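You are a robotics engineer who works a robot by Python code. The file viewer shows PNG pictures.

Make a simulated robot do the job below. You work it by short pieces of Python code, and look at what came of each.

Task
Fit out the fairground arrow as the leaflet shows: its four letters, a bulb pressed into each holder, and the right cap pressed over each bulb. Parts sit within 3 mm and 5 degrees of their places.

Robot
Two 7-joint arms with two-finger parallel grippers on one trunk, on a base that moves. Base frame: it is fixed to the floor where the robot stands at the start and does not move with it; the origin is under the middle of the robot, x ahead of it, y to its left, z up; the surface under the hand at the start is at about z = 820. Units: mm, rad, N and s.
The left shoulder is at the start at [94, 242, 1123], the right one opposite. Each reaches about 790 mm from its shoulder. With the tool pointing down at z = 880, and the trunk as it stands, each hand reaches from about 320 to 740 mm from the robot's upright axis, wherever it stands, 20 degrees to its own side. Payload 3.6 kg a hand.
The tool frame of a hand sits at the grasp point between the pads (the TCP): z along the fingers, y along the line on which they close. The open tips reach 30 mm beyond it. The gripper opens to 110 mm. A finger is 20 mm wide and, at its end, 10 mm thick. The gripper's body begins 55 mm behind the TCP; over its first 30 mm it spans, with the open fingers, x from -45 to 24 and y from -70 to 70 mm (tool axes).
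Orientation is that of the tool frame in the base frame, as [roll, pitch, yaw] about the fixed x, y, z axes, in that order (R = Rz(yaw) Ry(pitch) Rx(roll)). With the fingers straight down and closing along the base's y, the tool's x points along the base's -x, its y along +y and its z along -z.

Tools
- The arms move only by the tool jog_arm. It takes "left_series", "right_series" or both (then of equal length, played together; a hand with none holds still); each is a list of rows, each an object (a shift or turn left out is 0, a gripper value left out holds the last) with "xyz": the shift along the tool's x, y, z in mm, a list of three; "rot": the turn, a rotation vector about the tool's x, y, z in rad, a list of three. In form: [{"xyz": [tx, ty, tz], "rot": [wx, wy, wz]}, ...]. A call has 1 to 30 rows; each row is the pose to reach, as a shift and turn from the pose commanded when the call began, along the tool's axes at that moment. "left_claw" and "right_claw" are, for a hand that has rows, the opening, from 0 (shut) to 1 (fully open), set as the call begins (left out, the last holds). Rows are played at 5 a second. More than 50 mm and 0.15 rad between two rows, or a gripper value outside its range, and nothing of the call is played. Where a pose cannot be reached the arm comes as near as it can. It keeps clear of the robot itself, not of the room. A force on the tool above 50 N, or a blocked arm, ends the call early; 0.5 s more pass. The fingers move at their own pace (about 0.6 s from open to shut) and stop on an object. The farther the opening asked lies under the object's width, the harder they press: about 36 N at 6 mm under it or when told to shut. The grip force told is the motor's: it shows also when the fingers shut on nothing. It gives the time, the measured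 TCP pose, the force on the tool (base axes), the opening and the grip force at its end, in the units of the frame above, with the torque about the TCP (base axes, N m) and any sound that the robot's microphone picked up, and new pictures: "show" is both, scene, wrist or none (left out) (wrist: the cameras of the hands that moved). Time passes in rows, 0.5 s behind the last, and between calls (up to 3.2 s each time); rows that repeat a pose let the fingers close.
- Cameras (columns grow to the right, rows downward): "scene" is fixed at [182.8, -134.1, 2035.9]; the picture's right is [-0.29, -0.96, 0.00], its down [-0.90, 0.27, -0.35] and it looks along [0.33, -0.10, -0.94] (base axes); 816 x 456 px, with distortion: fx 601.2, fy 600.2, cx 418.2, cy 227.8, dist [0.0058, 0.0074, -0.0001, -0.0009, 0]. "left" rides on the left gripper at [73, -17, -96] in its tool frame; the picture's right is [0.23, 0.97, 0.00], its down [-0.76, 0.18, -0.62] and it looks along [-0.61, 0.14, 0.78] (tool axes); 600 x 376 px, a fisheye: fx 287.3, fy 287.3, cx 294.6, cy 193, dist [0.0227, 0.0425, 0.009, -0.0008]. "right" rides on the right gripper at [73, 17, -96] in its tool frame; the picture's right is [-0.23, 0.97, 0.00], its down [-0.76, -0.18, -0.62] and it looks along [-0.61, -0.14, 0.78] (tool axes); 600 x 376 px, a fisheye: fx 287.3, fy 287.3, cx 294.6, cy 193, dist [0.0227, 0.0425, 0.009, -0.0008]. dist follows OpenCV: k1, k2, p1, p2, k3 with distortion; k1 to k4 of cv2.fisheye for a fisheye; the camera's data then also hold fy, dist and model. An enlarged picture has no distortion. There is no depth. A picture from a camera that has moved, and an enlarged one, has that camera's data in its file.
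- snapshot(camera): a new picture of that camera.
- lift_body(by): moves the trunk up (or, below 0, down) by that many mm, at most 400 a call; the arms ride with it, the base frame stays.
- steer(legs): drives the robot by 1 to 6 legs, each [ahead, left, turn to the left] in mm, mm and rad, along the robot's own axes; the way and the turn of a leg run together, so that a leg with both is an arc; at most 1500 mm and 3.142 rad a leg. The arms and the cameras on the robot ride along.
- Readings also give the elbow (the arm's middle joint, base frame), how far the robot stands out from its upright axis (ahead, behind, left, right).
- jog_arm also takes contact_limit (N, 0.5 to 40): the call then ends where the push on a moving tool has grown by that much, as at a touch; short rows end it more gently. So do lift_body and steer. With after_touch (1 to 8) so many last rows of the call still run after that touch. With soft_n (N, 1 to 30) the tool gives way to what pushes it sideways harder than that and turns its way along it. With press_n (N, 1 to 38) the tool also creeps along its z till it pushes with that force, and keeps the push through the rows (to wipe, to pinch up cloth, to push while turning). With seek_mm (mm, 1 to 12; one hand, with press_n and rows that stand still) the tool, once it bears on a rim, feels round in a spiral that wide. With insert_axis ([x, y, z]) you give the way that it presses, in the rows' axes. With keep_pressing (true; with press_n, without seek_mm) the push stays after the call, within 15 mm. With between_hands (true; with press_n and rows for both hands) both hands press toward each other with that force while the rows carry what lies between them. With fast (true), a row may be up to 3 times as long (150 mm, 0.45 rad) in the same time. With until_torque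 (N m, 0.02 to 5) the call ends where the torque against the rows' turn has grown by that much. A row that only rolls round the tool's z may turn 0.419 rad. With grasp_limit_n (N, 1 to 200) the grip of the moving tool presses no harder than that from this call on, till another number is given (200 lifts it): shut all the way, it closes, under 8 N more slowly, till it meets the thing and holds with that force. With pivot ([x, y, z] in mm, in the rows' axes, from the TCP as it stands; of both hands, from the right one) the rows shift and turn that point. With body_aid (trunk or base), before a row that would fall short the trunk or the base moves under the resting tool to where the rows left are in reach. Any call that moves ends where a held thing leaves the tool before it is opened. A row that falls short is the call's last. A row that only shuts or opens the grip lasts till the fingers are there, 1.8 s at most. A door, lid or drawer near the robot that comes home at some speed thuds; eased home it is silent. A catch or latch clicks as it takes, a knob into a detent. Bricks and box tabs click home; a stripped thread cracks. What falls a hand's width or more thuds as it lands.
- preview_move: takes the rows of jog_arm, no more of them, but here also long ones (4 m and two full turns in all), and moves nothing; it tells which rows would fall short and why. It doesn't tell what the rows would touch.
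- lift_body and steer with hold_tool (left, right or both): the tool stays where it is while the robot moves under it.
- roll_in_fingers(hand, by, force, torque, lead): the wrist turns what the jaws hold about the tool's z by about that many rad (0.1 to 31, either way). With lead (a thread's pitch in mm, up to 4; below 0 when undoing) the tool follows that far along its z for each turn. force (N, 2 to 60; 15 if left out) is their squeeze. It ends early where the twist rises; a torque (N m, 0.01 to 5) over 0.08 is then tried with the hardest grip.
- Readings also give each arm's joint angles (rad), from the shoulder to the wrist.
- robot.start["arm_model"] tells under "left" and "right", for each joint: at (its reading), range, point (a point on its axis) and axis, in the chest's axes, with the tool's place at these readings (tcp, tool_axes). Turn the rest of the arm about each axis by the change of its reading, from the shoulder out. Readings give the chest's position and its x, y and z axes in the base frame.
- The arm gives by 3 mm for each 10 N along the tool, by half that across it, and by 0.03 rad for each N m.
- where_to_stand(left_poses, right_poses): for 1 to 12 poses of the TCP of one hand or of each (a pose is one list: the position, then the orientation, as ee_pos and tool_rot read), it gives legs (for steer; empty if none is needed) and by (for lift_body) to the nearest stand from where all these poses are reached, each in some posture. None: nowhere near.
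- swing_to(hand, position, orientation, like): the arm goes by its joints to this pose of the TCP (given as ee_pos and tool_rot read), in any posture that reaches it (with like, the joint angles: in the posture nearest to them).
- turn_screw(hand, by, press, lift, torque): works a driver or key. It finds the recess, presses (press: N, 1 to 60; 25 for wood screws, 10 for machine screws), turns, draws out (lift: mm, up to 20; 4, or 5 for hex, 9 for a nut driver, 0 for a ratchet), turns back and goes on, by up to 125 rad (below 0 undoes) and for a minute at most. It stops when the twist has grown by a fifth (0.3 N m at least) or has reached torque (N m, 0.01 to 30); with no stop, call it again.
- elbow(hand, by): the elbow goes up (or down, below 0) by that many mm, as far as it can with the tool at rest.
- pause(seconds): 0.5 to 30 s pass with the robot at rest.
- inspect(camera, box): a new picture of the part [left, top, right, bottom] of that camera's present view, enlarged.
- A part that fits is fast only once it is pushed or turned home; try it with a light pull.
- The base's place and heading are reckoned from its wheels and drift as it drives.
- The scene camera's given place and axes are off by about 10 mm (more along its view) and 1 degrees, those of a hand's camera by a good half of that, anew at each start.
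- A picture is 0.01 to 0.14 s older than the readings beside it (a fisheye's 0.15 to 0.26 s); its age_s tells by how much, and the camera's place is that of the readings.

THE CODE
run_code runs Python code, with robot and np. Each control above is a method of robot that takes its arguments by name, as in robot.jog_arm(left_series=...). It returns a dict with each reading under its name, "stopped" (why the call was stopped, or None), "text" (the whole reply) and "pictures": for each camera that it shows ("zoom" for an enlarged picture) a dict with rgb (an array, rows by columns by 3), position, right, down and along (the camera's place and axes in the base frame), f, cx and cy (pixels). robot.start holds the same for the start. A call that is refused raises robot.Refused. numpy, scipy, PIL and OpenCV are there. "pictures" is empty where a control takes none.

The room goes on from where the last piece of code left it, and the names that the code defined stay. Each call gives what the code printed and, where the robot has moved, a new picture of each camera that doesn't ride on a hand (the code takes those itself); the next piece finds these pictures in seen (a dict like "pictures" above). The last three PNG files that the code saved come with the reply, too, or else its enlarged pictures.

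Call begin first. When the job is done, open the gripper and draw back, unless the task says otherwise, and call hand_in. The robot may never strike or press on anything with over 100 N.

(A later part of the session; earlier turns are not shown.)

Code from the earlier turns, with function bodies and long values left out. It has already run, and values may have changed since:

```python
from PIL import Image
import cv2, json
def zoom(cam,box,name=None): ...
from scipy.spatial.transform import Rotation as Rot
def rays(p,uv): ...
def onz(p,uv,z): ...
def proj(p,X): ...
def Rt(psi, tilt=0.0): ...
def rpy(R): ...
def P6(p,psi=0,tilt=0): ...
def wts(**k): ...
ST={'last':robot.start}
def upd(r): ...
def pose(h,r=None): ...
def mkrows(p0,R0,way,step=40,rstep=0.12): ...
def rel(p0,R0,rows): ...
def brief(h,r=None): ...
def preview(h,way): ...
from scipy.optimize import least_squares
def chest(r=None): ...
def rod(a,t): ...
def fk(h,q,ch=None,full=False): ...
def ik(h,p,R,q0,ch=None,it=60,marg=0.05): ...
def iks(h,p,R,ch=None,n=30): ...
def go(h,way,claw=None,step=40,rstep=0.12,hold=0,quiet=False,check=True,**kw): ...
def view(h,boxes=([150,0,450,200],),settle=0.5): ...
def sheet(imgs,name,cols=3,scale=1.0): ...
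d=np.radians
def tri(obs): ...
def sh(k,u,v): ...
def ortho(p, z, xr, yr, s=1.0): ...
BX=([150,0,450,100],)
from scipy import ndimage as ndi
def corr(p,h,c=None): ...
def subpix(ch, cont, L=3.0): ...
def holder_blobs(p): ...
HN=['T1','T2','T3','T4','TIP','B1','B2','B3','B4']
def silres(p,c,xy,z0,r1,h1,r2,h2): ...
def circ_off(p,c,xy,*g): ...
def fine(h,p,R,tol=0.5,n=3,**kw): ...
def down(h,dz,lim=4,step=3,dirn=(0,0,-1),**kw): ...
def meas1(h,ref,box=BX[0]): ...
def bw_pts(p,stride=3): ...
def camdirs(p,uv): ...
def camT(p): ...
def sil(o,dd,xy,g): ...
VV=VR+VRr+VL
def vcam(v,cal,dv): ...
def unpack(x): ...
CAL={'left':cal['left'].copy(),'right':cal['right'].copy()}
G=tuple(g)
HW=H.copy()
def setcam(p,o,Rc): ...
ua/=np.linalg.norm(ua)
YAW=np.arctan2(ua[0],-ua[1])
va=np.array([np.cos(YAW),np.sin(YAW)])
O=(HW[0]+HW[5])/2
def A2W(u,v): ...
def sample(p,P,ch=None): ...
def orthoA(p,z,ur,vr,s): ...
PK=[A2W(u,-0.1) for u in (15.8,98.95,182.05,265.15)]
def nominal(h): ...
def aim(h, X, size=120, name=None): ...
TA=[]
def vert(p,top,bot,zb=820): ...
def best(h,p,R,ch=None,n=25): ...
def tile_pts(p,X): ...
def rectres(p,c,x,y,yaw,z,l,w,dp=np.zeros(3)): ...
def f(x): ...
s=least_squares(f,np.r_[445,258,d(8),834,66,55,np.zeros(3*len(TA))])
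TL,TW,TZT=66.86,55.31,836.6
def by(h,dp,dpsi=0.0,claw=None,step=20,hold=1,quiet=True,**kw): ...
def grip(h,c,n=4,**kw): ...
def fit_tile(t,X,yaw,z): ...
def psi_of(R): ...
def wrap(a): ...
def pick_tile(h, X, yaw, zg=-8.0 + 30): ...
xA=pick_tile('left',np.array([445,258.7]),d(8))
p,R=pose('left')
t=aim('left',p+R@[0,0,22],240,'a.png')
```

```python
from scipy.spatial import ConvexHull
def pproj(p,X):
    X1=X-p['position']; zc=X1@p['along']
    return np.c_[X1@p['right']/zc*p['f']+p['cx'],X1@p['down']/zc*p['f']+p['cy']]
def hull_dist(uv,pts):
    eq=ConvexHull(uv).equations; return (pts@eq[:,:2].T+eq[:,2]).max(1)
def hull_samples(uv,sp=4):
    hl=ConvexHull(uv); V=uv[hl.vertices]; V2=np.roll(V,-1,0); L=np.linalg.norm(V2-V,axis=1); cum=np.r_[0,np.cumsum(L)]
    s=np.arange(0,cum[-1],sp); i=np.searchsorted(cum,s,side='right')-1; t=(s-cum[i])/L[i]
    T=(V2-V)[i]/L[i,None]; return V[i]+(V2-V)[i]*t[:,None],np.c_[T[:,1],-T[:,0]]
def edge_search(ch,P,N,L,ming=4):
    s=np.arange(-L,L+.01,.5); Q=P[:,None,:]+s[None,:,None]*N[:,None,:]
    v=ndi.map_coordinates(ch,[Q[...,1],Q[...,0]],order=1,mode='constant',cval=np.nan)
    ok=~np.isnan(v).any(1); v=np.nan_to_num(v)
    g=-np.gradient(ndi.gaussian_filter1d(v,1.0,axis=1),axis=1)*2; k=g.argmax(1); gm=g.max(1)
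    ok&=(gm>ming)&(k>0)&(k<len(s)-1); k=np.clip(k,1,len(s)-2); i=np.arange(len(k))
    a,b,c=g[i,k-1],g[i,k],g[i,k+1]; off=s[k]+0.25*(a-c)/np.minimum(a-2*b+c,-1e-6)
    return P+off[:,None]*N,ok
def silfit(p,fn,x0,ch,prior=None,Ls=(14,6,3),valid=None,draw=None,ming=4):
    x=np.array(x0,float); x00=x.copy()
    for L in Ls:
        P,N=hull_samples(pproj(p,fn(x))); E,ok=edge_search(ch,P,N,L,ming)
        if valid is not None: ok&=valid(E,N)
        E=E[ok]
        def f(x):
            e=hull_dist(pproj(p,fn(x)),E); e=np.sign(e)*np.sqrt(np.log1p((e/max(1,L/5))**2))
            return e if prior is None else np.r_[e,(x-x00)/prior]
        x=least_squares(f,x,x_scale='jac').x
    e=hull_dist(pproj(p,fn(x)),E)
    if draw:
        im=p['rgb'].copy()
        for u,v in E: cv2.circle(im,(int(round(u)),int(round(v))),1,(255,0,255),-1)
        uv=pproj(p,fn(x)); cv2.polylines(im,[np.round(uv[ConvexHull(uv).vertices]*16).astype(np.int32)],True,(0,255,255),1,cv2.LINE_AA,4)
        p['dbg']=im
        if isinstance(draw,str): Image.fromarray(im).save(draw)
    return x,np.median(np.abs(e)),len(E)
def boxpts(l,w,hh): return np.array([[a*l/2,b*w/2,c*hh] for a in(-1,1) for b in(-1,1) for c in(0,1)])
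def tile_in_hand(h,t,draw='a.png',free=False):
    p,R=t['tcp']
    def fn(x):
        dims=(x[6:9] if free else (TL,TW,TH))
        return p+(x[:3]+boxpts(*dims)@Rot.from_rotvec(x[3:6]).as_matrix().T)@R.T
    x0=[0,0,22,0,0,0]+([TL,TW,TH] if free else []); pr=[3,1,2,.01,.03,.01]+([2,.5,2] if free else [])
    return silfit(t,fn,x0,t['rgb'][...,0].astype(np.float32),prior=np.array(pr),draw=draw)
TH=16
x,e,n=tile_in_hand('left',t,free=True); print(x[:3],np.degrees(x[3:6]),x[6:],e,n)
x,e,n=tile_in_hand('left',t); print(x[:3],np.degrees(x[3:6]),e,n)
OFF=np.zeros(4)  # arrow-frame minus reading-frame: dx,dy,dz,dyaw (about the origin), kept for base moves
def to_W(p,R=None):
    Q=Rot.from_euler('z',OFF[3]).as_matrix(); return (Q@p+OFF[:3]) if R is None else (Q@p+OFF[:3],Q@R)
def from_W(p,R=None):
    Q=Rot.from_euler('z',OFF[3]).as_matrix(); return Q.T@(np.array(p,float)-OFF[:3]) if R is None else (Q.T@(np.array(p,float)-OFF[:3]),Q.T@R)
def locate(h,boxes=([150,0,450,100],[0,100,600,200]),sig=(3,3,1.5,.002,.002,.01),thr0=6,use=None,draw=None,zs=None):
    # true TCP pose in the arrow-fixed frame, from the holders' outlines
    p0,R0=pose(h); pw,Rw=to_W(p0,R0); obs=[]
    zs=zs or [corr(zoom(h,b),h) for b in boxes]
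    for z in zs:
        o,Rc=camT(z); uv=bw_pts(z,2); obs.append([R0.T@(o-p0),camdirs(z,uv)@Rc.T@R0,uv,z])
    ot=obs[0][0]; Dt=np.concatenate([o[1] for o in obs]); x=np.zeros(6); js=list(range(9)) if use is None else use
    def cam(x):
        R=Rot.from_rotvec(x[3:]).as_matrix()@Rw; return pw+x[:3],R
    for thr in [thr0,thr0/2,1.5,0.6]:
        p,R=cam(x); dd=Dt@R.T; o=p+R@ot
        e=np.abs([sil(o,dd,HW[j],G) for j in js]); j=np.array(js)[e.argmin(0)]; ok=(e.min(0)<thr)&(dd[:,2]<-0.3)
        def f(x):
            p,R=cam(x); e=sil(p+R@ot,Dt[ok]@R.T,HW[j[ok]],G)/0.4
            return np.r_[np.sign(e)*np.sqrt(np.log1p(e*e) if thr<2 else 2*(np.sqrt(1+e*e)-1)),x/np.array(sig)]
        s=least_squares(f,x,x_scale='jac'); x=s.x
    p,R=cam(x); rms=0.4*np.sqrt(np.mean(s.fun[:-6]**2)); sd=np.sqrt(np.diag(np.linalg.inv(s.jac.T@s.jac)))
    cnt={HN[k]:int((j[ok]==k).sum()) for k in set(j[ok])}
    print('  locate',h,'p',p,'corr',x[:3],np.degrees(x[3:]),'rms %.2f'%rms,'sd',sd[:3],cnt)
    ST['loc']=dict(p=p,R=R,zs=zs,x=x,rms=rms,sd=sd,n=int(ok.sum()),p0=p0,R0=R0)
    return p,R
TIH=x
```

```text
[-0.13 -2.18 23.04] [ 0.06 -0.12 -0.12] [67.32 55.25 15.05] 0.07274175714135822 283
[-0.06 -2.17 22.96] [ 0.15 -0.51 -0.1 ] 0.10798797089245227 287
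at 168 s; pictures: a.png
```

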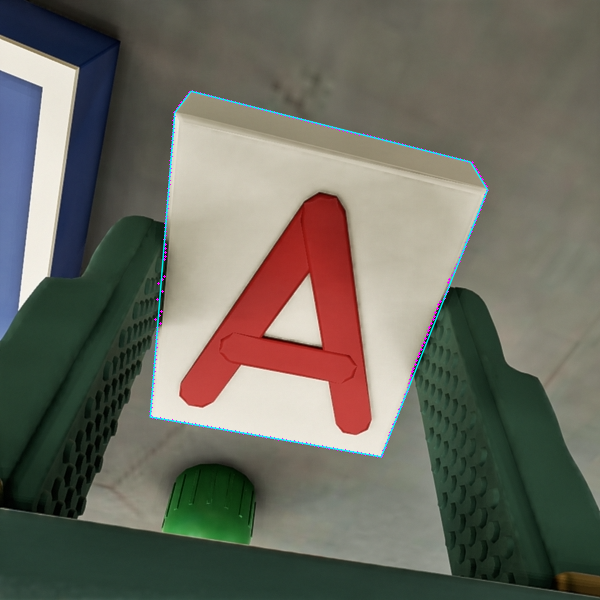

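```python
TL,TW,TH=67.1,55.1,15.0
go('right',[([520,-250,980],Rt(d(-80))),([480,-560,980],Rt(d(-90)))]); print(ST['last']['right_joint angles'])
go('left',[([490,200,960],Rt(d(-60))),([538,48,950],Rt(d(-130))),([538,48,925],Rt(d(-180.9)))],step=30,rstep=0.1); print(ST['last']['left_joint angles'])
upd(robot.pause(seconds=.5))
pw,Rw=locate('left')
p,R=pose('left'); t=aim('left',p+R@[0,0,22],240)
x,e,n=tile_in_hand('left',t,draw=True); print(x[:3],np.degrees(x[3:6]),e,n)
sheet([z['rgb'] for z in ST['loc']['zs']]+[t['dbg']],'a.png',3,0.8)
```

```text
right p [ 480.1 -559.5  980.9] psi -90.3 zax [-0.001, 0.0, -1.0] F [1.0, 0.4, 0.4] w 109.9 gf 0.2 stop None
[2.519, 1.382, -1.862, 1.431, -2.456, 2.459, -2.477]
Traceback (most recent call last):
  File "code31", line 4, in <module>
    go('left',[([490,200,960],Rt(d(-60))),([538,48,950],Rt(d(-130))),([538,48,925],Rt(d(-180.9)))],step=30,rstep=0.1); print(ST['last']['left_joint angles'])
    ~~^^^^^^^^^^^^^^^^^^^^^^^^^^^^^^^^^^^^^^^^^^^^^^^^^^^^^^^^^^^^^^^^^^^^^^^^^^^^^^^^^^^^^^^^^^^^^^^^^^^^^^^^^^^^^^^
  File "code10", line 9, in go
    raise RuntimeError('PREVIEW: '+t)
RuntimeError: PREVIEW: left hand would fall short: row 17 (row 17: joint 5, 7 at its end (1 is at the shoulder); short by 1.0 mm and 1.344 rad; another posture of the arm reaches the last pose; with body_aid the robot looks for a place from which the rows are in reach)
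at 172 s; pictures: scene
```

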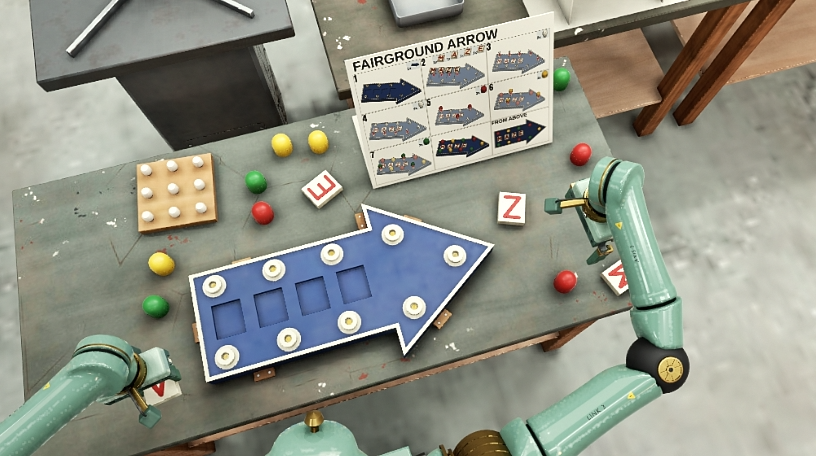

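```python
go('left',[([490,200,960],Rt(d(-60))),([538,48,950],Rt(d(-130)))],step=30,rstep=0.1)
go('left',[([538,48,925],Rt(d(-180.9)))],step=30,rstep=0.1); print(ST['last']['left_joint angles'])
upd(robot.pause(seconds=.5))
pw,Rw=locate('left')
p,R=pose('left'); t=aim('left',p+R@[0,0,22],240)
x,e,n=tile_in_hand('left',t,draw=True); print(x[:3],np.degrees(x[3:6]),e,n)
sheet([z['rgb'] for z in ST['loc']['zs']]+[t['dbg']],'a.png',3,0.8)
```

```text
left p [538.6  45.8 949.6] psi -129.9 zax [0.005, 0.002, -1.0] F [-0.1, -0.2, -0.2] w 54.6 gf 36.4 stop None
left p [537.8  46.9 925.6] psi 178.9 zax [-0.007, -0.004, -1.0] F [-0.4, 0.6, -0.9] w 54.6 gf 35.8 stop None
[1.854, 0.295, -1.246, 1.609, 2.468, -2.407, -0.939]
  locate left p [539.15  46.83 925.28] corr [ 1.05 -0.27 -0.12] [ 0.07 -0.04 -0.04] rms 0.13 sd [0.04 0.03 0.04] {'T1': 210, 'T2': 424, 'T3': 112, 'TIP': 11, 'B1': 48, 'B2': 17, 'B3': 32, 'B4': 36}
[-0.96 -1.19 22.97] [ 0.33 -0.03 -0.17] 0.10631078129301841 265
at 180 s; pictures: scene, a.png
```

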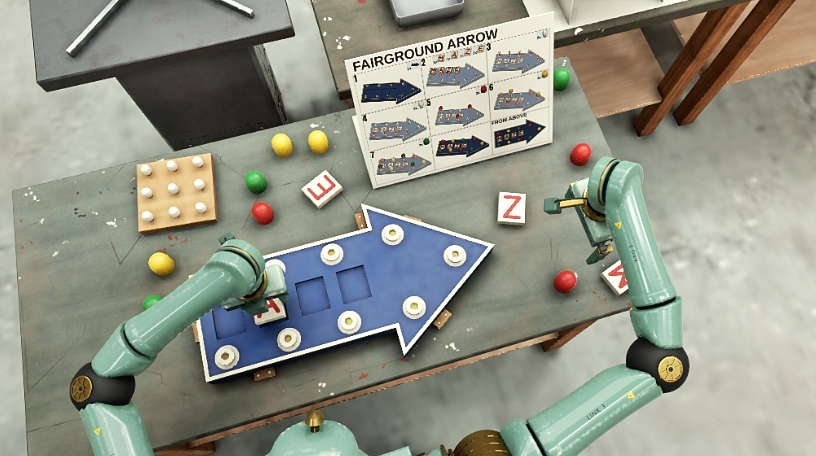

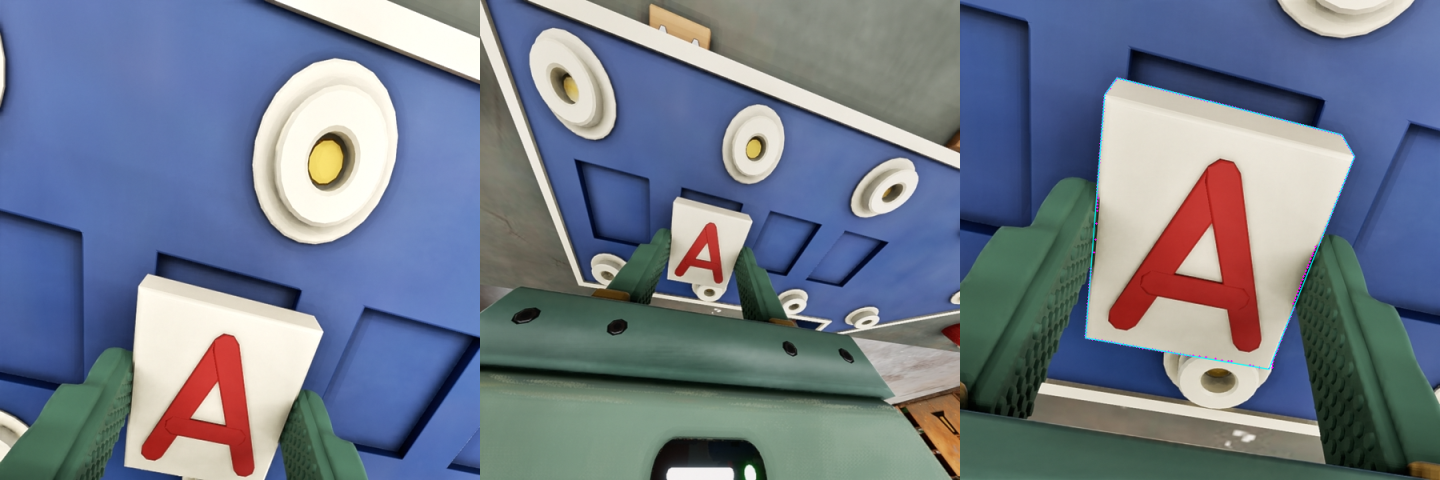

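```python
for hh in ['left','right']:
    A=[];B=[]
    for v in VV:
        if v['h']!=hh: continue
        p,R=v['pose']; o,Rc=v['T']; A.append(R.T@(o-p)); B.append(R.T@Rc)
    Rm=Rot.from_matrix(np.array(B)).mean(); print(hh,np.mean(A,0),np.std(A,0),(Rm.inv()*Rot.from_matrix(np.array(B))).as_rotvec().std(0)*1e3); print(np.round(Rm.as_matrix().T,4).tolist())
    print(np.array(A)[:8].T)
r=robot.snapshot(camera='left'); print(r.keys()); f=r['pictures']['left']; p,R=pose('left'); print(R.T@(f['position']-p))
r=robot.inspect(camera='left',box=BX[0]); f=r['pictures']['zoom']; print(R.T@(f['position']-p), r.get('left_ee_pos'),p)
```

```text
left [ 72.42 -17.02 -95.83] [0.84 0.89 0.76] [1.18 1.66 1.53]
[[0.2268, 0.974, 0.0002], [-0.7618, 0.1775, -0.6231], [-0.6069, 0.1412, 0.7822]]
[[ 73.25  73.56  73.4   71.54  72.07  72.71  71.88  72.95]
 [-16.66 -18.2  -16.15 -16.59 -18.29 -15.53 -16.66 -16.84]
 [-97.22 -95.   -95.94 -96.28 -96.22 -95.85 -95.35 -96.47]]
right [ 72.88  17.32 -95.41] [0.71 0.92 0.94] [1.44 1.12 1.46]
[[-0.2267, 0.974, 0.0001], [-0.7617, -0.1772, -0.6232], [-0.607, -0.1414, 0.782]]
[[ 72.31  72.14  72.72  71.81  73.73  73.03  73.19  74.44]
 [ 16.3   19.07  16.03  17.42  17.42  15.97  17.23  16.77]
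 [-95.61 -93.91 -94.73 -95.27 -97.14 -95.79 -94.9  -95.01]]
dict_keys(['stopped', 'text', 'taken', 'pictures'])
[ 72.41 -18.2  -95.62]
[ 72.41 -18.2  -95.62] None [538.1  47.1 925.4]
at 180 s; pictures: 391_zoom.png
```

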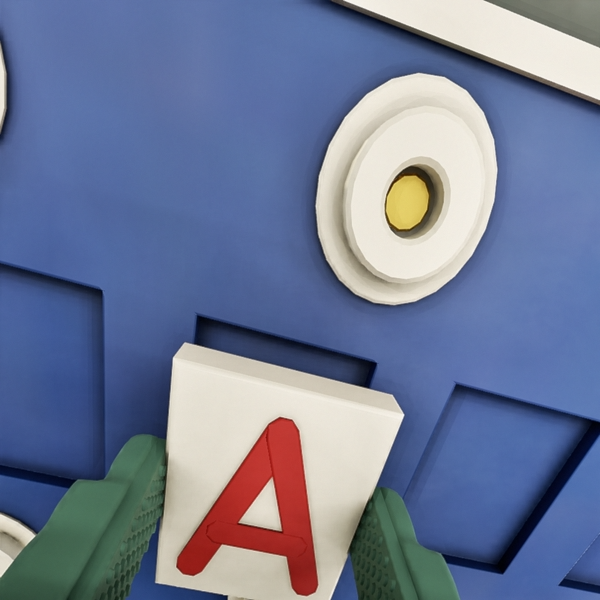

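```python
def orth(M): U,_,Vt=np.linalg.svd(M); return U@Vt
NOM={'left':(np.array([72.65,-17.15,-95.65]),orth(np.array([[0.2268,0.974,0],[-0.7618,0.1774,-0.6231],[-0.607,0.1413,0.7821]]).T)),
     'right':(np.array([72.65,17.15,-95.65]),orth(np.array([[-0.2268,0.974,0],[-0.7618,-0.1774,-0.6231],[-0.607,-0.1413,0.7821]]).T))}
MT={h:(NOM[h][0]+NOM[h][1]@CAL[h][:3],NOM[h][1]@Rot.from_rotvec(CAL[h][3:]).as_matrix()) for h in NOM}
print(MT['left'][0],MT['right'][0])
def corr(z,h,tcp=None):
    p,R=tcp or pose(h); q=setcam(z,p+R@MT[h][0],R@MT[h][1]); q['tcp']=(p,R); q['h']=h; return q
x,e,n=tile_in_hand('left',corr(t,'left'),draw=None); print(x[:3],np.degrees(x[3:6]),e,n)
def tile_err(h,k,xin,sig=(3,3,1.5,.002,.002,.01)):
    pw,Rw=locate(h,sig=sig)
    Rtile=Rw@Rot.from_rotvec(xin[3:6]).as_matrix(); bot=pw+Rw@xin[:3]+Rtile[:,2]*TH
    dps=wrap(2*(YAW-psi_of(Rtile)))/2
    e=np.r_[PK[k]-bot[:2],bot[2]-860]
    print('  tile to pocket',e[:2],'height %.1f'%e[2],'dpsi %.2f'%np.degrees(dps),'tilt',np.degrees(Rtile[:2,2]))
    return e,dps,Rtile
def Wvec(v): return Rot.from_euler('z',-OFF[3]).as_matrix()@np.array(v,float)
def nudge(h,dp,rv=(0,0,0),n=1,hold=1,pivot=None,**kw):
    # shift and turn in world axes, relative to the commanded pose
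    p0,R0=pose(h); dp=R0.T@Wvec(dp); rv=R0.T@Wvec(rv)
    n=max(n,int(np.ceil(np.linalg.norm(dp)/12)),int(np.ceil(np.linalg.norm(rv)/0.08)))
    rows=[{'xyz':(dp*(i+1)/n).tolist(),'rot':(rv*(i+1)/n).tolist()} for i in range(n)]
    rows+=[rows[-1]]*hold
    if pivot is not None: kw['pivot']=[float(v) for v in pivot]
    r=upd(robot.jog_arm(**{h+'_series':rows},**kw))
    if r['stopped']: brief(h)
    return r
def align_tile(h,k,xin,ht=3.0,it=4,tol=0.35):
    for i in range(it):
        e,dps,Rtile=tile_err(h,k,xin)
        lev=np.cross(Rtile[:,2],[0,0,-1])
        if np.linalg.norm(e[:2])<tol and abs(dps)<d(0.3) and abs(e[2]-ht)<1.5: break
        if i==it-1: break
        gain=1 if i==0 else 0.8
        nudge(h,np.r_[e[:2]*gain,(ht-e[2]) if abs(e[2]-ht)>0.8 else 0],lev*(i==0)+[0,0,dps*gain],pivot=xin[:3]+[0,0,TH])
    return e
TIH=x
e=align_tile('left',1,TIH,ht=4)
p,R=pose('left'); t=aim('left',p+R@[0,0,28],240,'a.png')
```

```text
[ 64.1   -9.69 -85.85] [ 71.73  14.93 -90.43]
[-0.25 -0.22 23.24] [ 0.34  0.19 -0.13] 0.10499062931896219 265
  locate left p [538.53  47.82 925.54] corr [0.43 0.72 0.14] [ 0.06  0.17 -0.  ] rms 0.13 sd [0.04 0.03 0.04] {'T1': 209, 'T2': 424, 'T3': 112, 'TIP': 11, 'B1': 44, 'B2': 18, 'B3': 32, 'B4': 37}
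  tile to pocket [0.01 0.25] height 27.3 dpsi -0.10 tilt [-0.16  0.08]
  locate left p [539.06  48.24 905.29] corr [-0.84 -0.56  3.69] [ 0.06  0.16 -0.04] rms 0.12 sd [0.03 0.03 0.03] {'T1': 205, 'T2': 488, 'T3': 128, 'B1': 37, 'B2': 29, 'B3': 32, 'B4': 33}
  tile to pocket [-0.53 -0.17] height 7.1 dpsi -0.06 tilt [-0.14  0.08]
  locate left p [539.29  48.82 901.28] corr [0.49 0.02 2.48] [0.04 0.11 0.03] rms 0.12 sd [0.03 0.03 0.03] {'T1': 179, 'T2': 498, 'T3': 131, 'B1': 38, 'B2': 33, 'B3': 32, 'B4': 36}
  tile to pocket [-0.79 -0.73] height 3.0 dpsi -0.13 tilt [-0.09  0.06]
  locate left p [538.9   48.72 899.74] corr [ 0.9   0.22 -0.66] [0.02 0.16 0.06] rms 0.12 sd [0.03 0.03 0.04] {'T1': 158, 'T2': 511, 'T3': 115, 'B1': 37, 'B2': 32, 'B3': 32, 'B4': 35}
  tile to pocket [-0.37 -0.63] height 1.5 dpsi -0.16 tilt [-0.14  0.04]
at 182 s; pictures: scene, a.png
```

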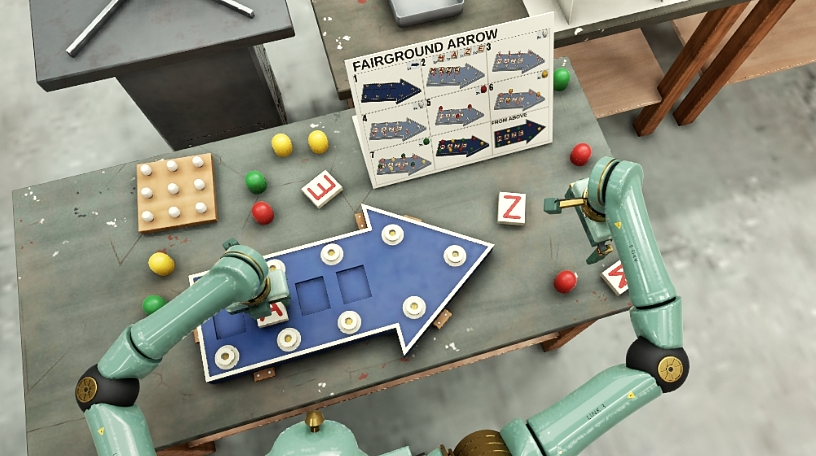

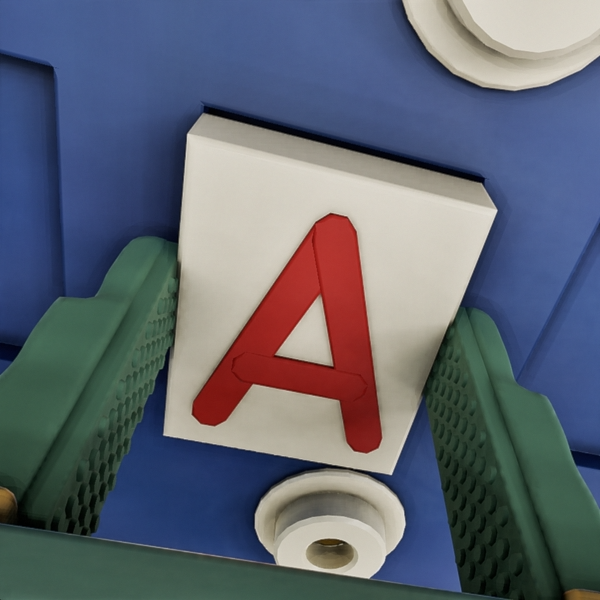

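```python
_loc0=locate
def locate(h,settle=0.5,**k):
    if settle: upd(robot.pause(seconds=settle))
    return _loc0(h,**k)
e=align_tile('left',1,TIH,ht=2,it=3)
r=down('left',e[2]+9,lim=5,step=1.5); print(r['text'][-300:])
e,dps,_=tile_err('left',1,TIH)
p,R=pose('left'); t=aim('left',p+R@[0,0,28],240,'a.png')
```

```text
locate left p [537.51  48.36 900.88] corr [-0.49 -0.34  0.58] [0.03 0.16 0.03] rms 0.12 sd [0.03 0.03 0.04] {'T1': 156, 'T2': 512, 'T3': 122, 'B1': 39, 'B2': 31, 'B3': 33, 'B4': 37}
  tile to pocket [ 1.02 -0.27] height 2.6 dpsi -0.13 tilt [-0.14  0.05]
  locate left p [538.29  48.05 899.8 ] corr [ 0.59 -0.35 -0.3 ] [-0.04  0.02  0.12] rms 0.12 sd [0.03 0.03 0.04] {'T1': 156, 'T2': 512, 'T3': 121, 'B1': 36, 'B2': 32, 'B3': 33, 'B4': 36}
  tile to pocket [-0.03  0.13] height 1.6 dpsi 0.35 tilt [ 0.28 -0.09]
  locate left p [538.55  47.95 900.21] corr [ 0.55 -0.35 -0.29] [-0.04  0.01  0.1 ] rms 0.12 sd [0.03 0.03 0.04] {'T1': 162, 'T2': 508, 'T3': 125, 'B1': 36, 'B2': 31, 'B3': 33, 'B4': 36}
  tile to pocket [-0.3   0.22] height 2.0 dpsi 0.37 tilt [ 0.29 -0.08]
left p [537.4  50.  898.5] psi 178.5 zax [0.002, -0.007, -1.0] F [0.7, -0.4, 0.6] w 54.6 gf 35.7 stop stopped in row 5 (left hand): the force on the tool changed by as much as was asked; the commanded pose now lies on the row's line, as far along as the tool got
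.0, 376.0, 618.0]
chest position: [112.8, -0.0, 1035.2]
chest axes: [[0.9492, 0.0, -0.3146], [0.0, 1.0, 0.0002], [0.3146, -0.0002, 0.9492]]
stopped in row 5 (left hand): the force on the tool changed by as much as was asked; the commanded pose now lies on the row's line, as far along as the tool got
  locate left p [538.13  48.56 898.99] corr [ 0.73 -1.44  0.49] [-0.05 -0.02  0.12] rms 0.11 sd [0.03 0.03 0.04] {'T1': 154, 'T2': 507, 'T3': 120, 'B1': 36, 'B2': 33, 'B3': 33, 'B4': 38}
  tile to pocket [ 0.1  -0.38] height 0.8 dpsi 0.35 tilt [ 0.32 -0.09]
at 187 s; pictures: scene, a.png
```

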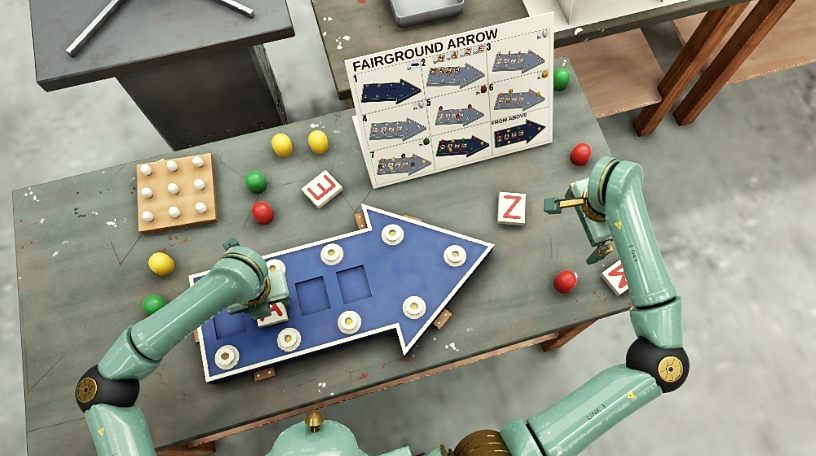

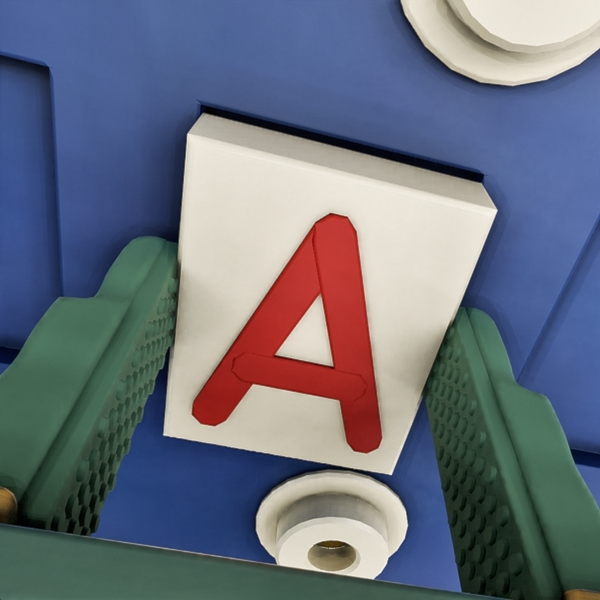

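```python
L=ST['loc']; tw=corr(t,'left',(L['p'],L['R']))
def W2A(X): X=np.atleast_2d(X)[:,:2]-O; return np.c_[X@ua,X@va]
print('pocket corners',W2A(onz(tw,[(199,102),(484,174)],860)),'tile bottom corners',W2A(onz(tw,[(203,113),(483,183)],860.8)))
print('tile top corners',W2A(onz(tw,[(187,134),(497,210),(392,474),(163,435)],875.8)))
# pocket edge profiles over many views
import matplotlib; matplotlib.use('Agg'); import matplotlib.pyplot as plt
fig,ax=plt.subplots(2,2,figsize=(14,8)); ax=ax.ravel()
s_=np.arange(-4,4,0.1)
for v in VV:
    p=v['P']
    for i,(cu,cv,du,dv_) in enumerate([(98.95,34,0,1),(98.95,-34,0,-1),(127.1,0,1,0),(70.8,0,-1,0)]):
        tt=np.arange(-18,18,1.0)
        U=cu+du*s_[:,None]+abs(dv_)*tt[None]; V=cv+dv_*s_[:,None]+abs(du)*tt[None]
        P=np.concatenate([O+U[...,None]*ua+V[...,None]*va,np.full(U.shape+(1,),860.)],-1)
        if np.linalg.norm(P[0,0]-p['position'])>260 or (P[0,0]-p['position'])@p['along']<50: continue
        im=sample(p,P,2); g_=sample(p,P,1)
        if np.isnan(im).any() or (im[-1]<g_[-1]+15).any(): continue
        pr=im.mean(1); ax[i].plot(s_,pr/pr[-1]); ax[i].grid(True); ax[i].set_title(str((cu,cv)))
plt.savefig('a.png',dpi=80); plt.close()
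```

```text
pocket corners [[ 70.4   34.91]
 [126.5   34.66]] tile bottom corners [[ 71.4   33.41]
 [126.7   33.17]]
tile top corners [[ 71.22  33.3 ]
 [126.34  32.99]
 [126.08 -33.76]
 [ 70.83 -33.37]]
Traceback (most recent call last):
  File "code36", line 7, in <module>
    import matplotlib; matplotlib.use('Agg'); import matplotlib.pyplot as plt
    ^^^^^^^^^^^^^^^^^
ModuleNotFoundError: No module named 'matplotlib'
at 187 s; pictures: none, as the robot has not moved
```

```python
s_=np.arange(-4,4,0.1); ims=[np.full((400,800,3),255,np.uint8) for i in range(4)]
E4=[(98.95,34,0,1),(98.95,-34,0,-1),(127.1,0,1,0),(70.8,0,-1,0)]
for i,im in enumerate(ims):
    for k in range(9): cv2.line(im,(k*100,0),(k*100,400),(200,200,200) if k!=4 else (0,0,0)); cv2.putText(im,str(k-4),(k*100+2,390),0,0.5,(0,0,0))
    cv2.putText(im,str(E4[i])+' outward ->',(10,20),0,0.6,(0,0,0))
for v in VV:
    p=v['P']
    for i,(cu,cv_,du,dv_) in enumerate(E4):
        tt=np.arange(-18,18,1.0)
        U=cu+du*s_[:,None]+abs(dv_)*tt[None]; V=cv_+dv_*s_[:,None]+abs(du)*tt[None]
        P=np.concatenate([O+U[...,None]*ua+V[...,None]*va,np.full(U.shape+(1,),860.)],-1)
        if np.linalg.norm(P[0,0]-p['position'])>260 or (P[0,0]-p['position'])@p['along']<50: continue
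        im=sample(p,P,2); g_=sample(p,P,1)
        if np.isnan(im).any() or (im[-1]<g_[-1]+15).any(): continue
        pr=im.mean(1); pr=pr/pr[-1]
        outv=du*ua+dv_*va; facing=(p['position'][:2]-P[40,18,:2])@outv<0
        cv2.polylines(ims[i],[np.c_[(s_+4)*100,400-pr*320].astype(np.int32)],False,(255,0,0) if facing else (0,0,255),1,cv2.LINE_AA)
sheet(ims,'a.png',2,0.9)
```

```text
at 187 s; pictures: a.png
```

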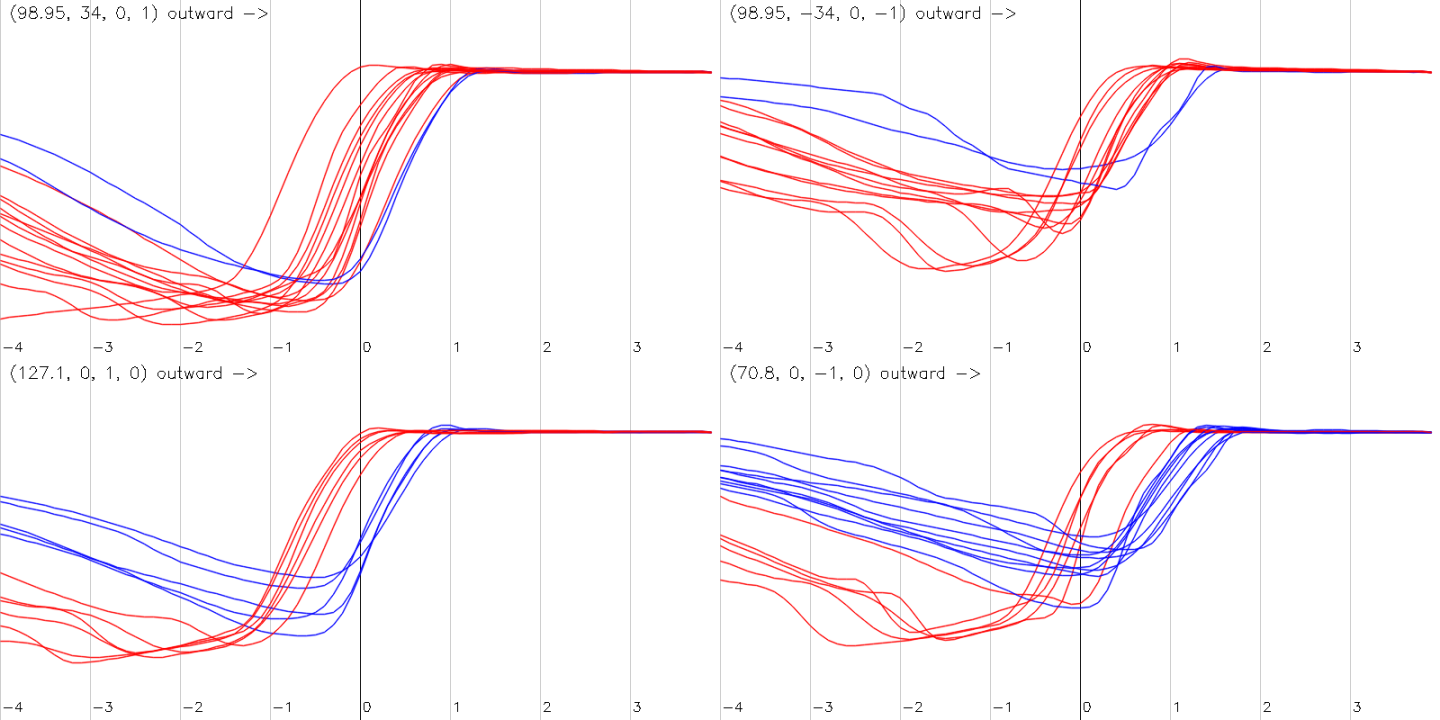

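```python
PK=[A2W(u,0.0) for u in (15.45,98.6,181.7,264.8)]
e=align_tile('left',1,TIH,ht=1.0,it=3,tol=0.3)
def press(h,N,seek=None,rows=6,axis=None,**kw):
    a={h+'_series':[{'xyz':[0,0,0]}]*rows,'press_n':N}
    if seek: a['seek_mm']=seek
    if axis is not None: a['insert_axis']=[float(v) for v in axis]
    r=upd(robot.jog_arm(**a,**kw)); brief(h)
    for l in r['text'].split('\n'):
        if ':' not in l[:32] or l.startswith('sound') or 'sound' in l: print('   >',l)
    return r
r=press('left',8,seek=2)
print(r.keys())
e,dps,_=tile_err('left',1,TIH)
p,R=pose('left'); t=aim('left',p+R@[0,0,28],240,'a.png')
```

```text
locate left p [538.13  48.55 899.03] corr [ 0.73 -1.45  0.53] [-0.03 -0.01  0.12] rms 0.11 sd [0.03 0.03 0.04] {'T1': 150, 'T2': 511, 'T3': 115, 'B1': 36, 'B2': 32, 'B3': 33, 'B4': 37}
  tile to pocket [ 0.21 -0.04] height 0.8 dpsi 0.36 tilt [ 0.31 -0.08]
  locate left p [538.09  47.85 899.23] corr [ 0.39 -0.65  1.03] [-0.07  0.09 -0.02] rms 0.12 sd [0.03 0.03 0.04] {'T1': 151, 'T2': 521, 'T3': 112, 'B1': 38, 'B2': 32, 'B3': 31, 'B4': 35}
  tile to pocket [0.58 0.54] height 1.0 dpsi -0.08 tilt [-0.19  0.13]
  locate left p [538.96  48.63 898.44] corr [-0.44 -0.97 -0.16] [-0.02  0.12  0.05] rms 0.12 sd [0.03 0.03 0.04] {'T1': 153, 'T2': 517, 'T3': 119, 'B1': 36, 'B2': 34, 'B3': 32, 'B4': 37}
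  tile to pocket [-0.27 -0.2 ] height 0.2 dpsi -0.15 tilt [-0.22  0.06]
left p [537.8  48.8 891.6] psi 178.8 zax [0.001, -0.002, -1.0] F [3.6, -4.5, 8.7] w 54.6 gf 35.6 stop None
   > left joints allow a turn about the tool's z of: [2.269, -4.887]
   > the left tool went since the first touch: [-0.3, -0.3, -0.2]
dict_keys(['stopped', 'text', 'clock', 'left_ee_pos', 'left_tool_rot', 'left_wrist_force', 'left_mean force', 'left_wrist_torque', 'left_grip_width', 'left_grip_force', 'left_joint angles', 'left_elbow', 'right_ee_pos', 'right_tool_rot', 'right_wrist_force', 'right_mean force', 'right_wrist_torque', 'right_grip_width', 'right_grip_force', 'right_joint angles', 'right_elbow', "left joints allow a turn about the tool's z of", 'the left tool went since the first touch', 'trunk travel left (down, up)', 'robot x, y, heading', 'stands out', 'chest position', 'chest axes', 'pictures'])
  locate left p [538.91  48.52 892.68] corr [ 1.11 -0.28  1.08] [ 0.06 -0.05 -0.15] rms 0.11 sd [0.03 0.03 0.04] {'T1': 139, 'T2': 540, 'T3': 91, 'B1': 32, 'B2': 40, 'B3': 31, 'B4': 36}
  tile to pocket [-0.57 -0.17] height -5.6 dpsi 0.28 tilt [0.3  0.19]
at 207 s; pictures: scene, a.png
```

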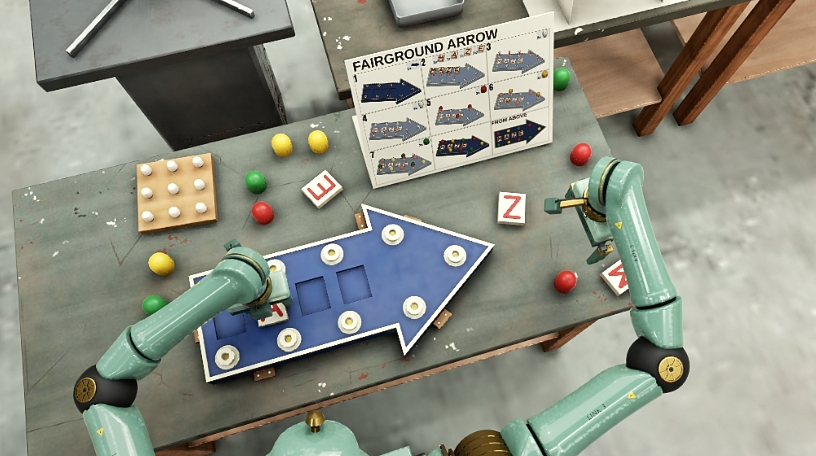

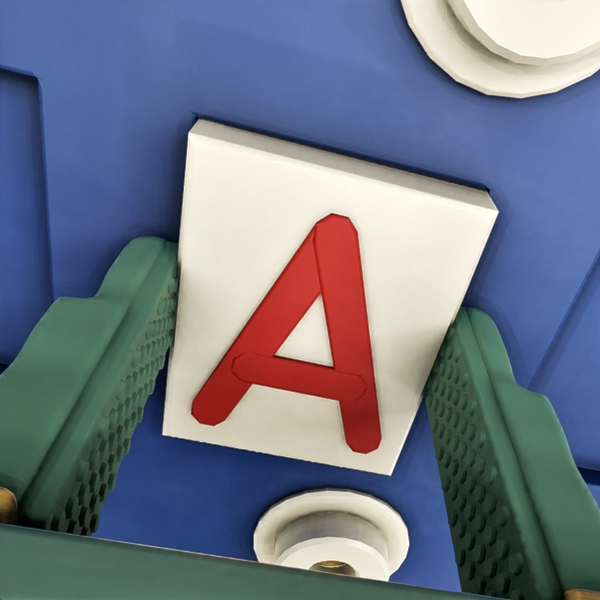

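```python
nudge('left',[0,0,1.5])
grip('left',0.62)
nudge('left',[0,0,30],n=3)
grip('left',0.0,4,grasp_limit_n=200)
p,R=pose('left')
r=down('left',24,lim=6,step=2); pw,Rw=locate('left'); print('tip on tile',pw[2]-30)
nudge('left',[0,0,25],n=2)
nudge('left',np.r_[PK[2]-PK[1],0],n=4)
nudge('left',[0,0,-25],n=3)
r=down('left',22,lim=6,step=2); pw,Rw=locate('left'); print('tip on floor',pw[2]-30)
nudge('left',[0,0,60],n=4)
upd(robot.pause(seconds=.5))
aim('left',np.r_[PK[1],868],220,'a.png');
```

```text
left p [538.   48.5 891.5] psi 178.7 zax [-0.002, -0.001, -1.0] F [0.6, 0.4, -1.0] w 68.9 gf 0.1 stop None
left p [538.2  49.6 920.9] psi 178.7 zax [-0.005, 0.001, -1.0] F [-0.2, 0.7, -0.5] w 0.1 gf 26.5 stop None
left p [537.5  50.2 900.5] psi 178.7 zax [-0.005, 0.001, -1.0] F [-0.1, 0.1, 0.9] w 0.1 gf 26.1 stop stopped in row 12 (left hand): the force on the tool changed by as much as was asked; the commanded pose now lies on the row's line, as far along as the tool got
  locate left p [538.01  49.9  901.35] corr [ 0.51 -0.3   0.85] [-0.02  0.04 -0.03] rms 0.12 sd [0.03 0.03 0.03] {'T1': 193, 'T2': 511, 'T3': 111, 'B1': 56, 'B3': 42, 'B4': 36}
tip on tile 871.3513830550932
left p [536.2 -32.5 883.4] psi 178.7 zax [-0.004, 0.001, -1.0] F [0.4, -0.3, 1.5] w 0.1 gf 26.1 stop stopped in row 11 (left hand): the force on the tool changed by as much as was asked; the commanded pose now lies on the row's line, as far along as the tool got
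  locate left p [537.13 -32.98 883.55] corr [ 0.93 -0.58  0.15] [-0.02 -0.06 -0.03] rms 0.11 sd [0.03 0.03 0.03] {'T2': 370, 'T3': 233, 'T4': 2, 'TIP': 13, 'B1': 22, 'B2': 38, 'B3': 25, 'B4': 28}
tip on floor 853.5492040149381
at 225 s; pictures: scene, a.png
```

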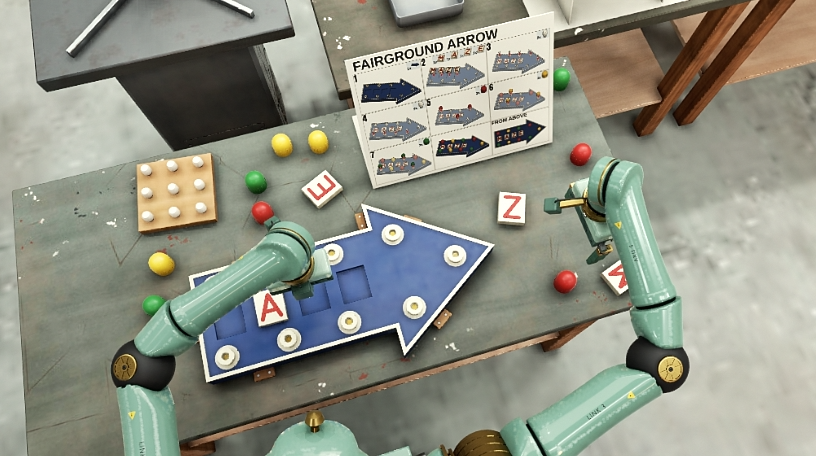

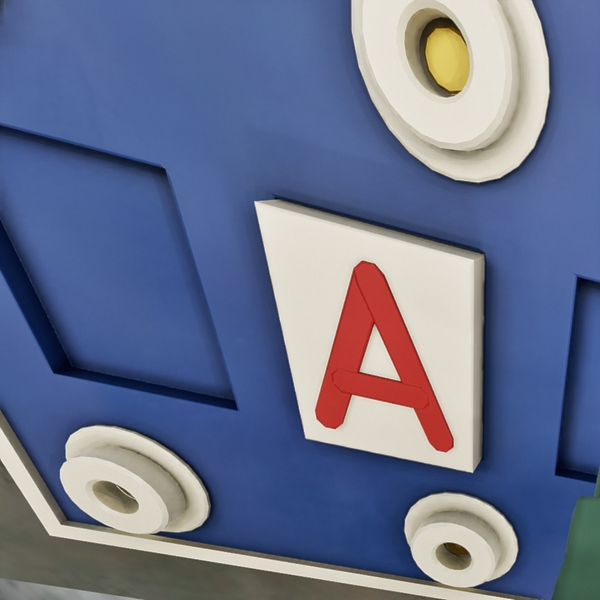

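```python
go('left',[([537,0,970],Rt(d(-170))),([500,340,990],Rt(d(-90)))])
print(ST['last']['left_joint angles'])
for psi in (-70,): print(preview('right',[([410,-660,930],Rt(d(psi))),([405,-668,858],Rt(d(psi)))]))
print(preview('right',[([430,-620,950],Rt(d(-150))),([405,-668,900],Rt(d(-250))),([405,-668,858],Rt(d(-250)))]))
upd(robot.pause(seconds=.5))
t=aim('right',[400,-670,835],260,'a.png')
```

```text
left p [499.3 341.6 990.9] psi -90.2 zax [0.006, -0.006, -1.0] F [1.1, -0.2, -0.3] w 0.1 gf 26.2 stop None
[2.412, 1.122, -1.707, 1.847, 2.714, -2.29, 0.009]
right hand would fall short: row 1 (row 1: joint 7 at its end (1 is at the shoulder); short by 28.0 mm and 0.07 rad; another posture of the arm reaches the last pose; with body_aid the robot looks for a place from which the rows are in reach)
every row is in reach
at 228 s; pictures: scene, a.png
```

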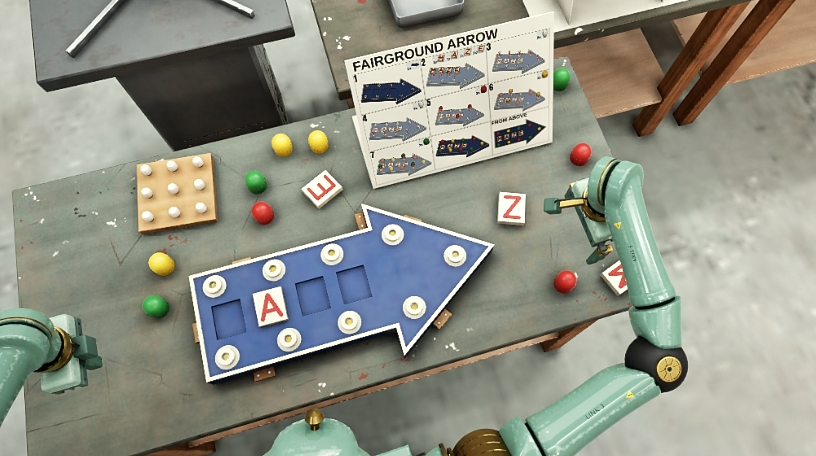

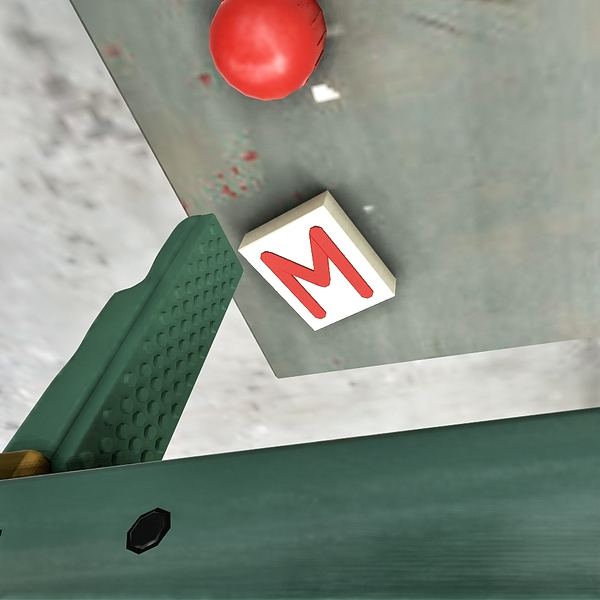

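```python
C=onz(t,[(323,205),(395,295),(317,331),(240,250)],836); print(C,C.mean(0))
XM=C.mean(0); topdir=((C[0]+C[3])/2-(C[1]+C[2])/2); yM=np.arctan2(topdir[1],topdir[0]); print(np.degrees(yM))
go('right',[([470,-450,1060],Rt(d(-90)))])
q,e=ik('right',[470,-450,1060],Rt(d(20)),[2.3,1.0,-1.8,1.7,2.3,-2.0,0.6]); print(q,e)
r=upd(robot.swing_to(hand='right',position=[470,-450,1060],orientation=rpy(Rt(d(20))),like=q.tolist())); brief('right'); print(r['right_joint angles'])
```

```text
[[ 416.09 -613.89  836.  ]
 [ 436.73 -677.82  836.  ]
 [ 384.64 -695.53  836.  ]
 [ 364.32 -630.93  836.  ]] [ 400.44 -654.54  836.  ]
107.67120423120718
right p [ 468.5 -453.7 1062.7] psi -90.2 zax [0.002, -0.006, -1.0] F [-0.1, -0.3, 0.7] w 109.9 gf 0.1 stop None
[ 2.92  1.22 -2.16  1.66  2.81 -2.42  0.97] 0.07538516239360299
right p [ 469.6 -450.8 1058.2] psi 20.0 zax [0.005, -0.001, -1.0] F [-0.4, -0.2, -0.5] w 109.9 gf 0.2 stop None
[0.166, 2.135, 0.391, 1.634, 2.864, -2.108, 0.634]
at 236 s; pictures: scene
```

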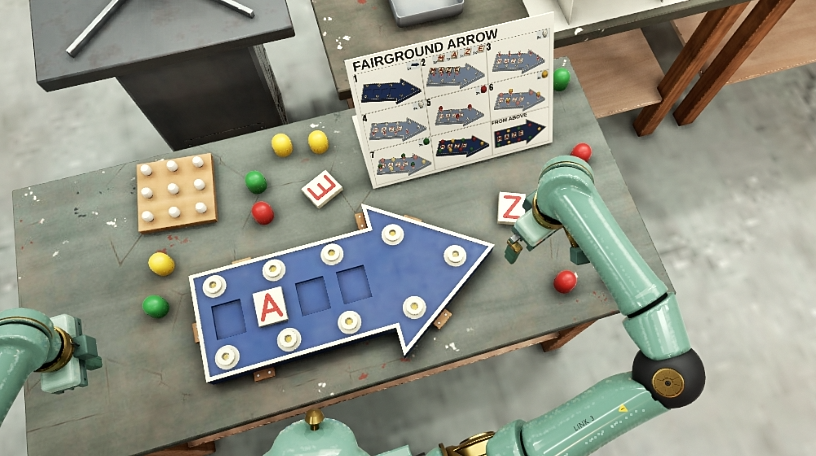

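```python
print(preview('right',[([430,-600,960],Rt(d(70))),([400,-654,900],Rt(d(107.7))),([400,-654,858],Rt(d(107.7)))]))
print(preview('right',[([430,-600,960],Rt(d(70))),([400,-654,858],Rt(d(107.7))),([430,-600,960],Rt(d(70))),([530,-200,960],Rt(d(0))),([539,131,940],Rt(0)),([539,131,890],Rt(0))]))
for p,psi in [([400,-654,858],107.7),([400,-654,940],107.7),([500,-400,980],20),([520,-300,1000],20),([539,131,930],0)]:
    print(p,psi,ik('right',p,Rt(d(psi)),[2.2,0.9,-1.8,1.7,2.3,-2.0,0.6-d(psi)],it=150))
```

```text
every row is in reach
right hand would fall short: row 12, 13, 14, 15 (row 12: joint 2 at its end (1 is at the shoulder); short by 45.0 mm and 0.0 rad; another posture of the arm reaches the last pose; with body_aid the robot looks for a place from which the rows are in reach)
[400, -654, 858] 107.7 (array([ 2.33,  1.69, -1.86,  1.44,  2.22, -2.09, -1.42]), np.float64(3.2059582252005005e-05))
[400, -654, 940] 107.7 (array([ 2.51,  1.62, -1.79,  1.37,  2.47, -2.54, -1.13]), np.float64(4.60624989943653e-05))
[500, -400, 980] 20 (array([ 2.6 ,  1.21, -1.98,  1.78,  2.64, -2.21,  0.99]), np.float64(0.0005389694359840229))
[520, -300, 1000] 20 (array([ 2.6 ,  0.95, -1.97,  1.78,  2.69, -2.06,  1.12]), np.float64(0.0009359682134342605))
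[539, 131, 930] 0 (array([ 2.3 , -0.29, -1.87,  0.98,  2.68, -1.77,  1.73]), np.float64(3.089668935090733e-05))
at 236 s; pictures: scene
```

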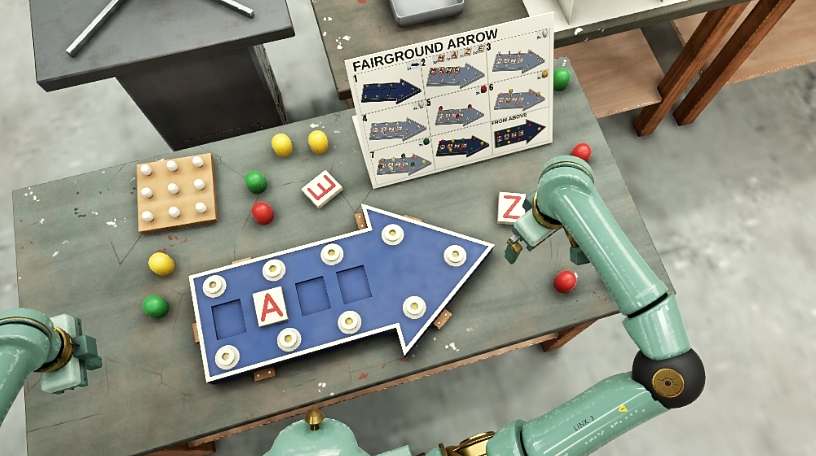

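```python
pt=[510,-400,1010]
q,e=ik('right',pt,Rt(d(20)),[2.4,1.1,-1.8,1.7,2.5,-2.2,1.0],it=200,marg=0.12); print(q,e)
assert e<2e-3
r=upd(robot.swing_to(hand='right',position=pt,orientation=rpy(Rt(d(20))),like=q.tolist())); brief('right'); print(r['right_joint angles'])
print(preview('right',[([430,-600,960],Rt(d(70))),([400,-654,858],Rt(d(107.7))),([430,-600,960],Rt(d(70))),([530,-200,960],Rt(d(0))),([539,131,940],Rt(0)),([539,131,890],Rt(0))]))
```

```text
[ 2.56  1.16 -1.87  1.69  2.74 -2.35  1.06] 0.000665815611988325
right p [ 509.6 -398.9 1010.1] psi 20.1 zax [0.003, -0.004, -1.0] F [0.3, 0.2, -0.1] w 109.9 gf 0.1 stop None
[2.393, 1.162, -1.735, 1.688, 2.69, -2.358, 1.072]
every row is in reach
at 240 s; pictures: scene
```

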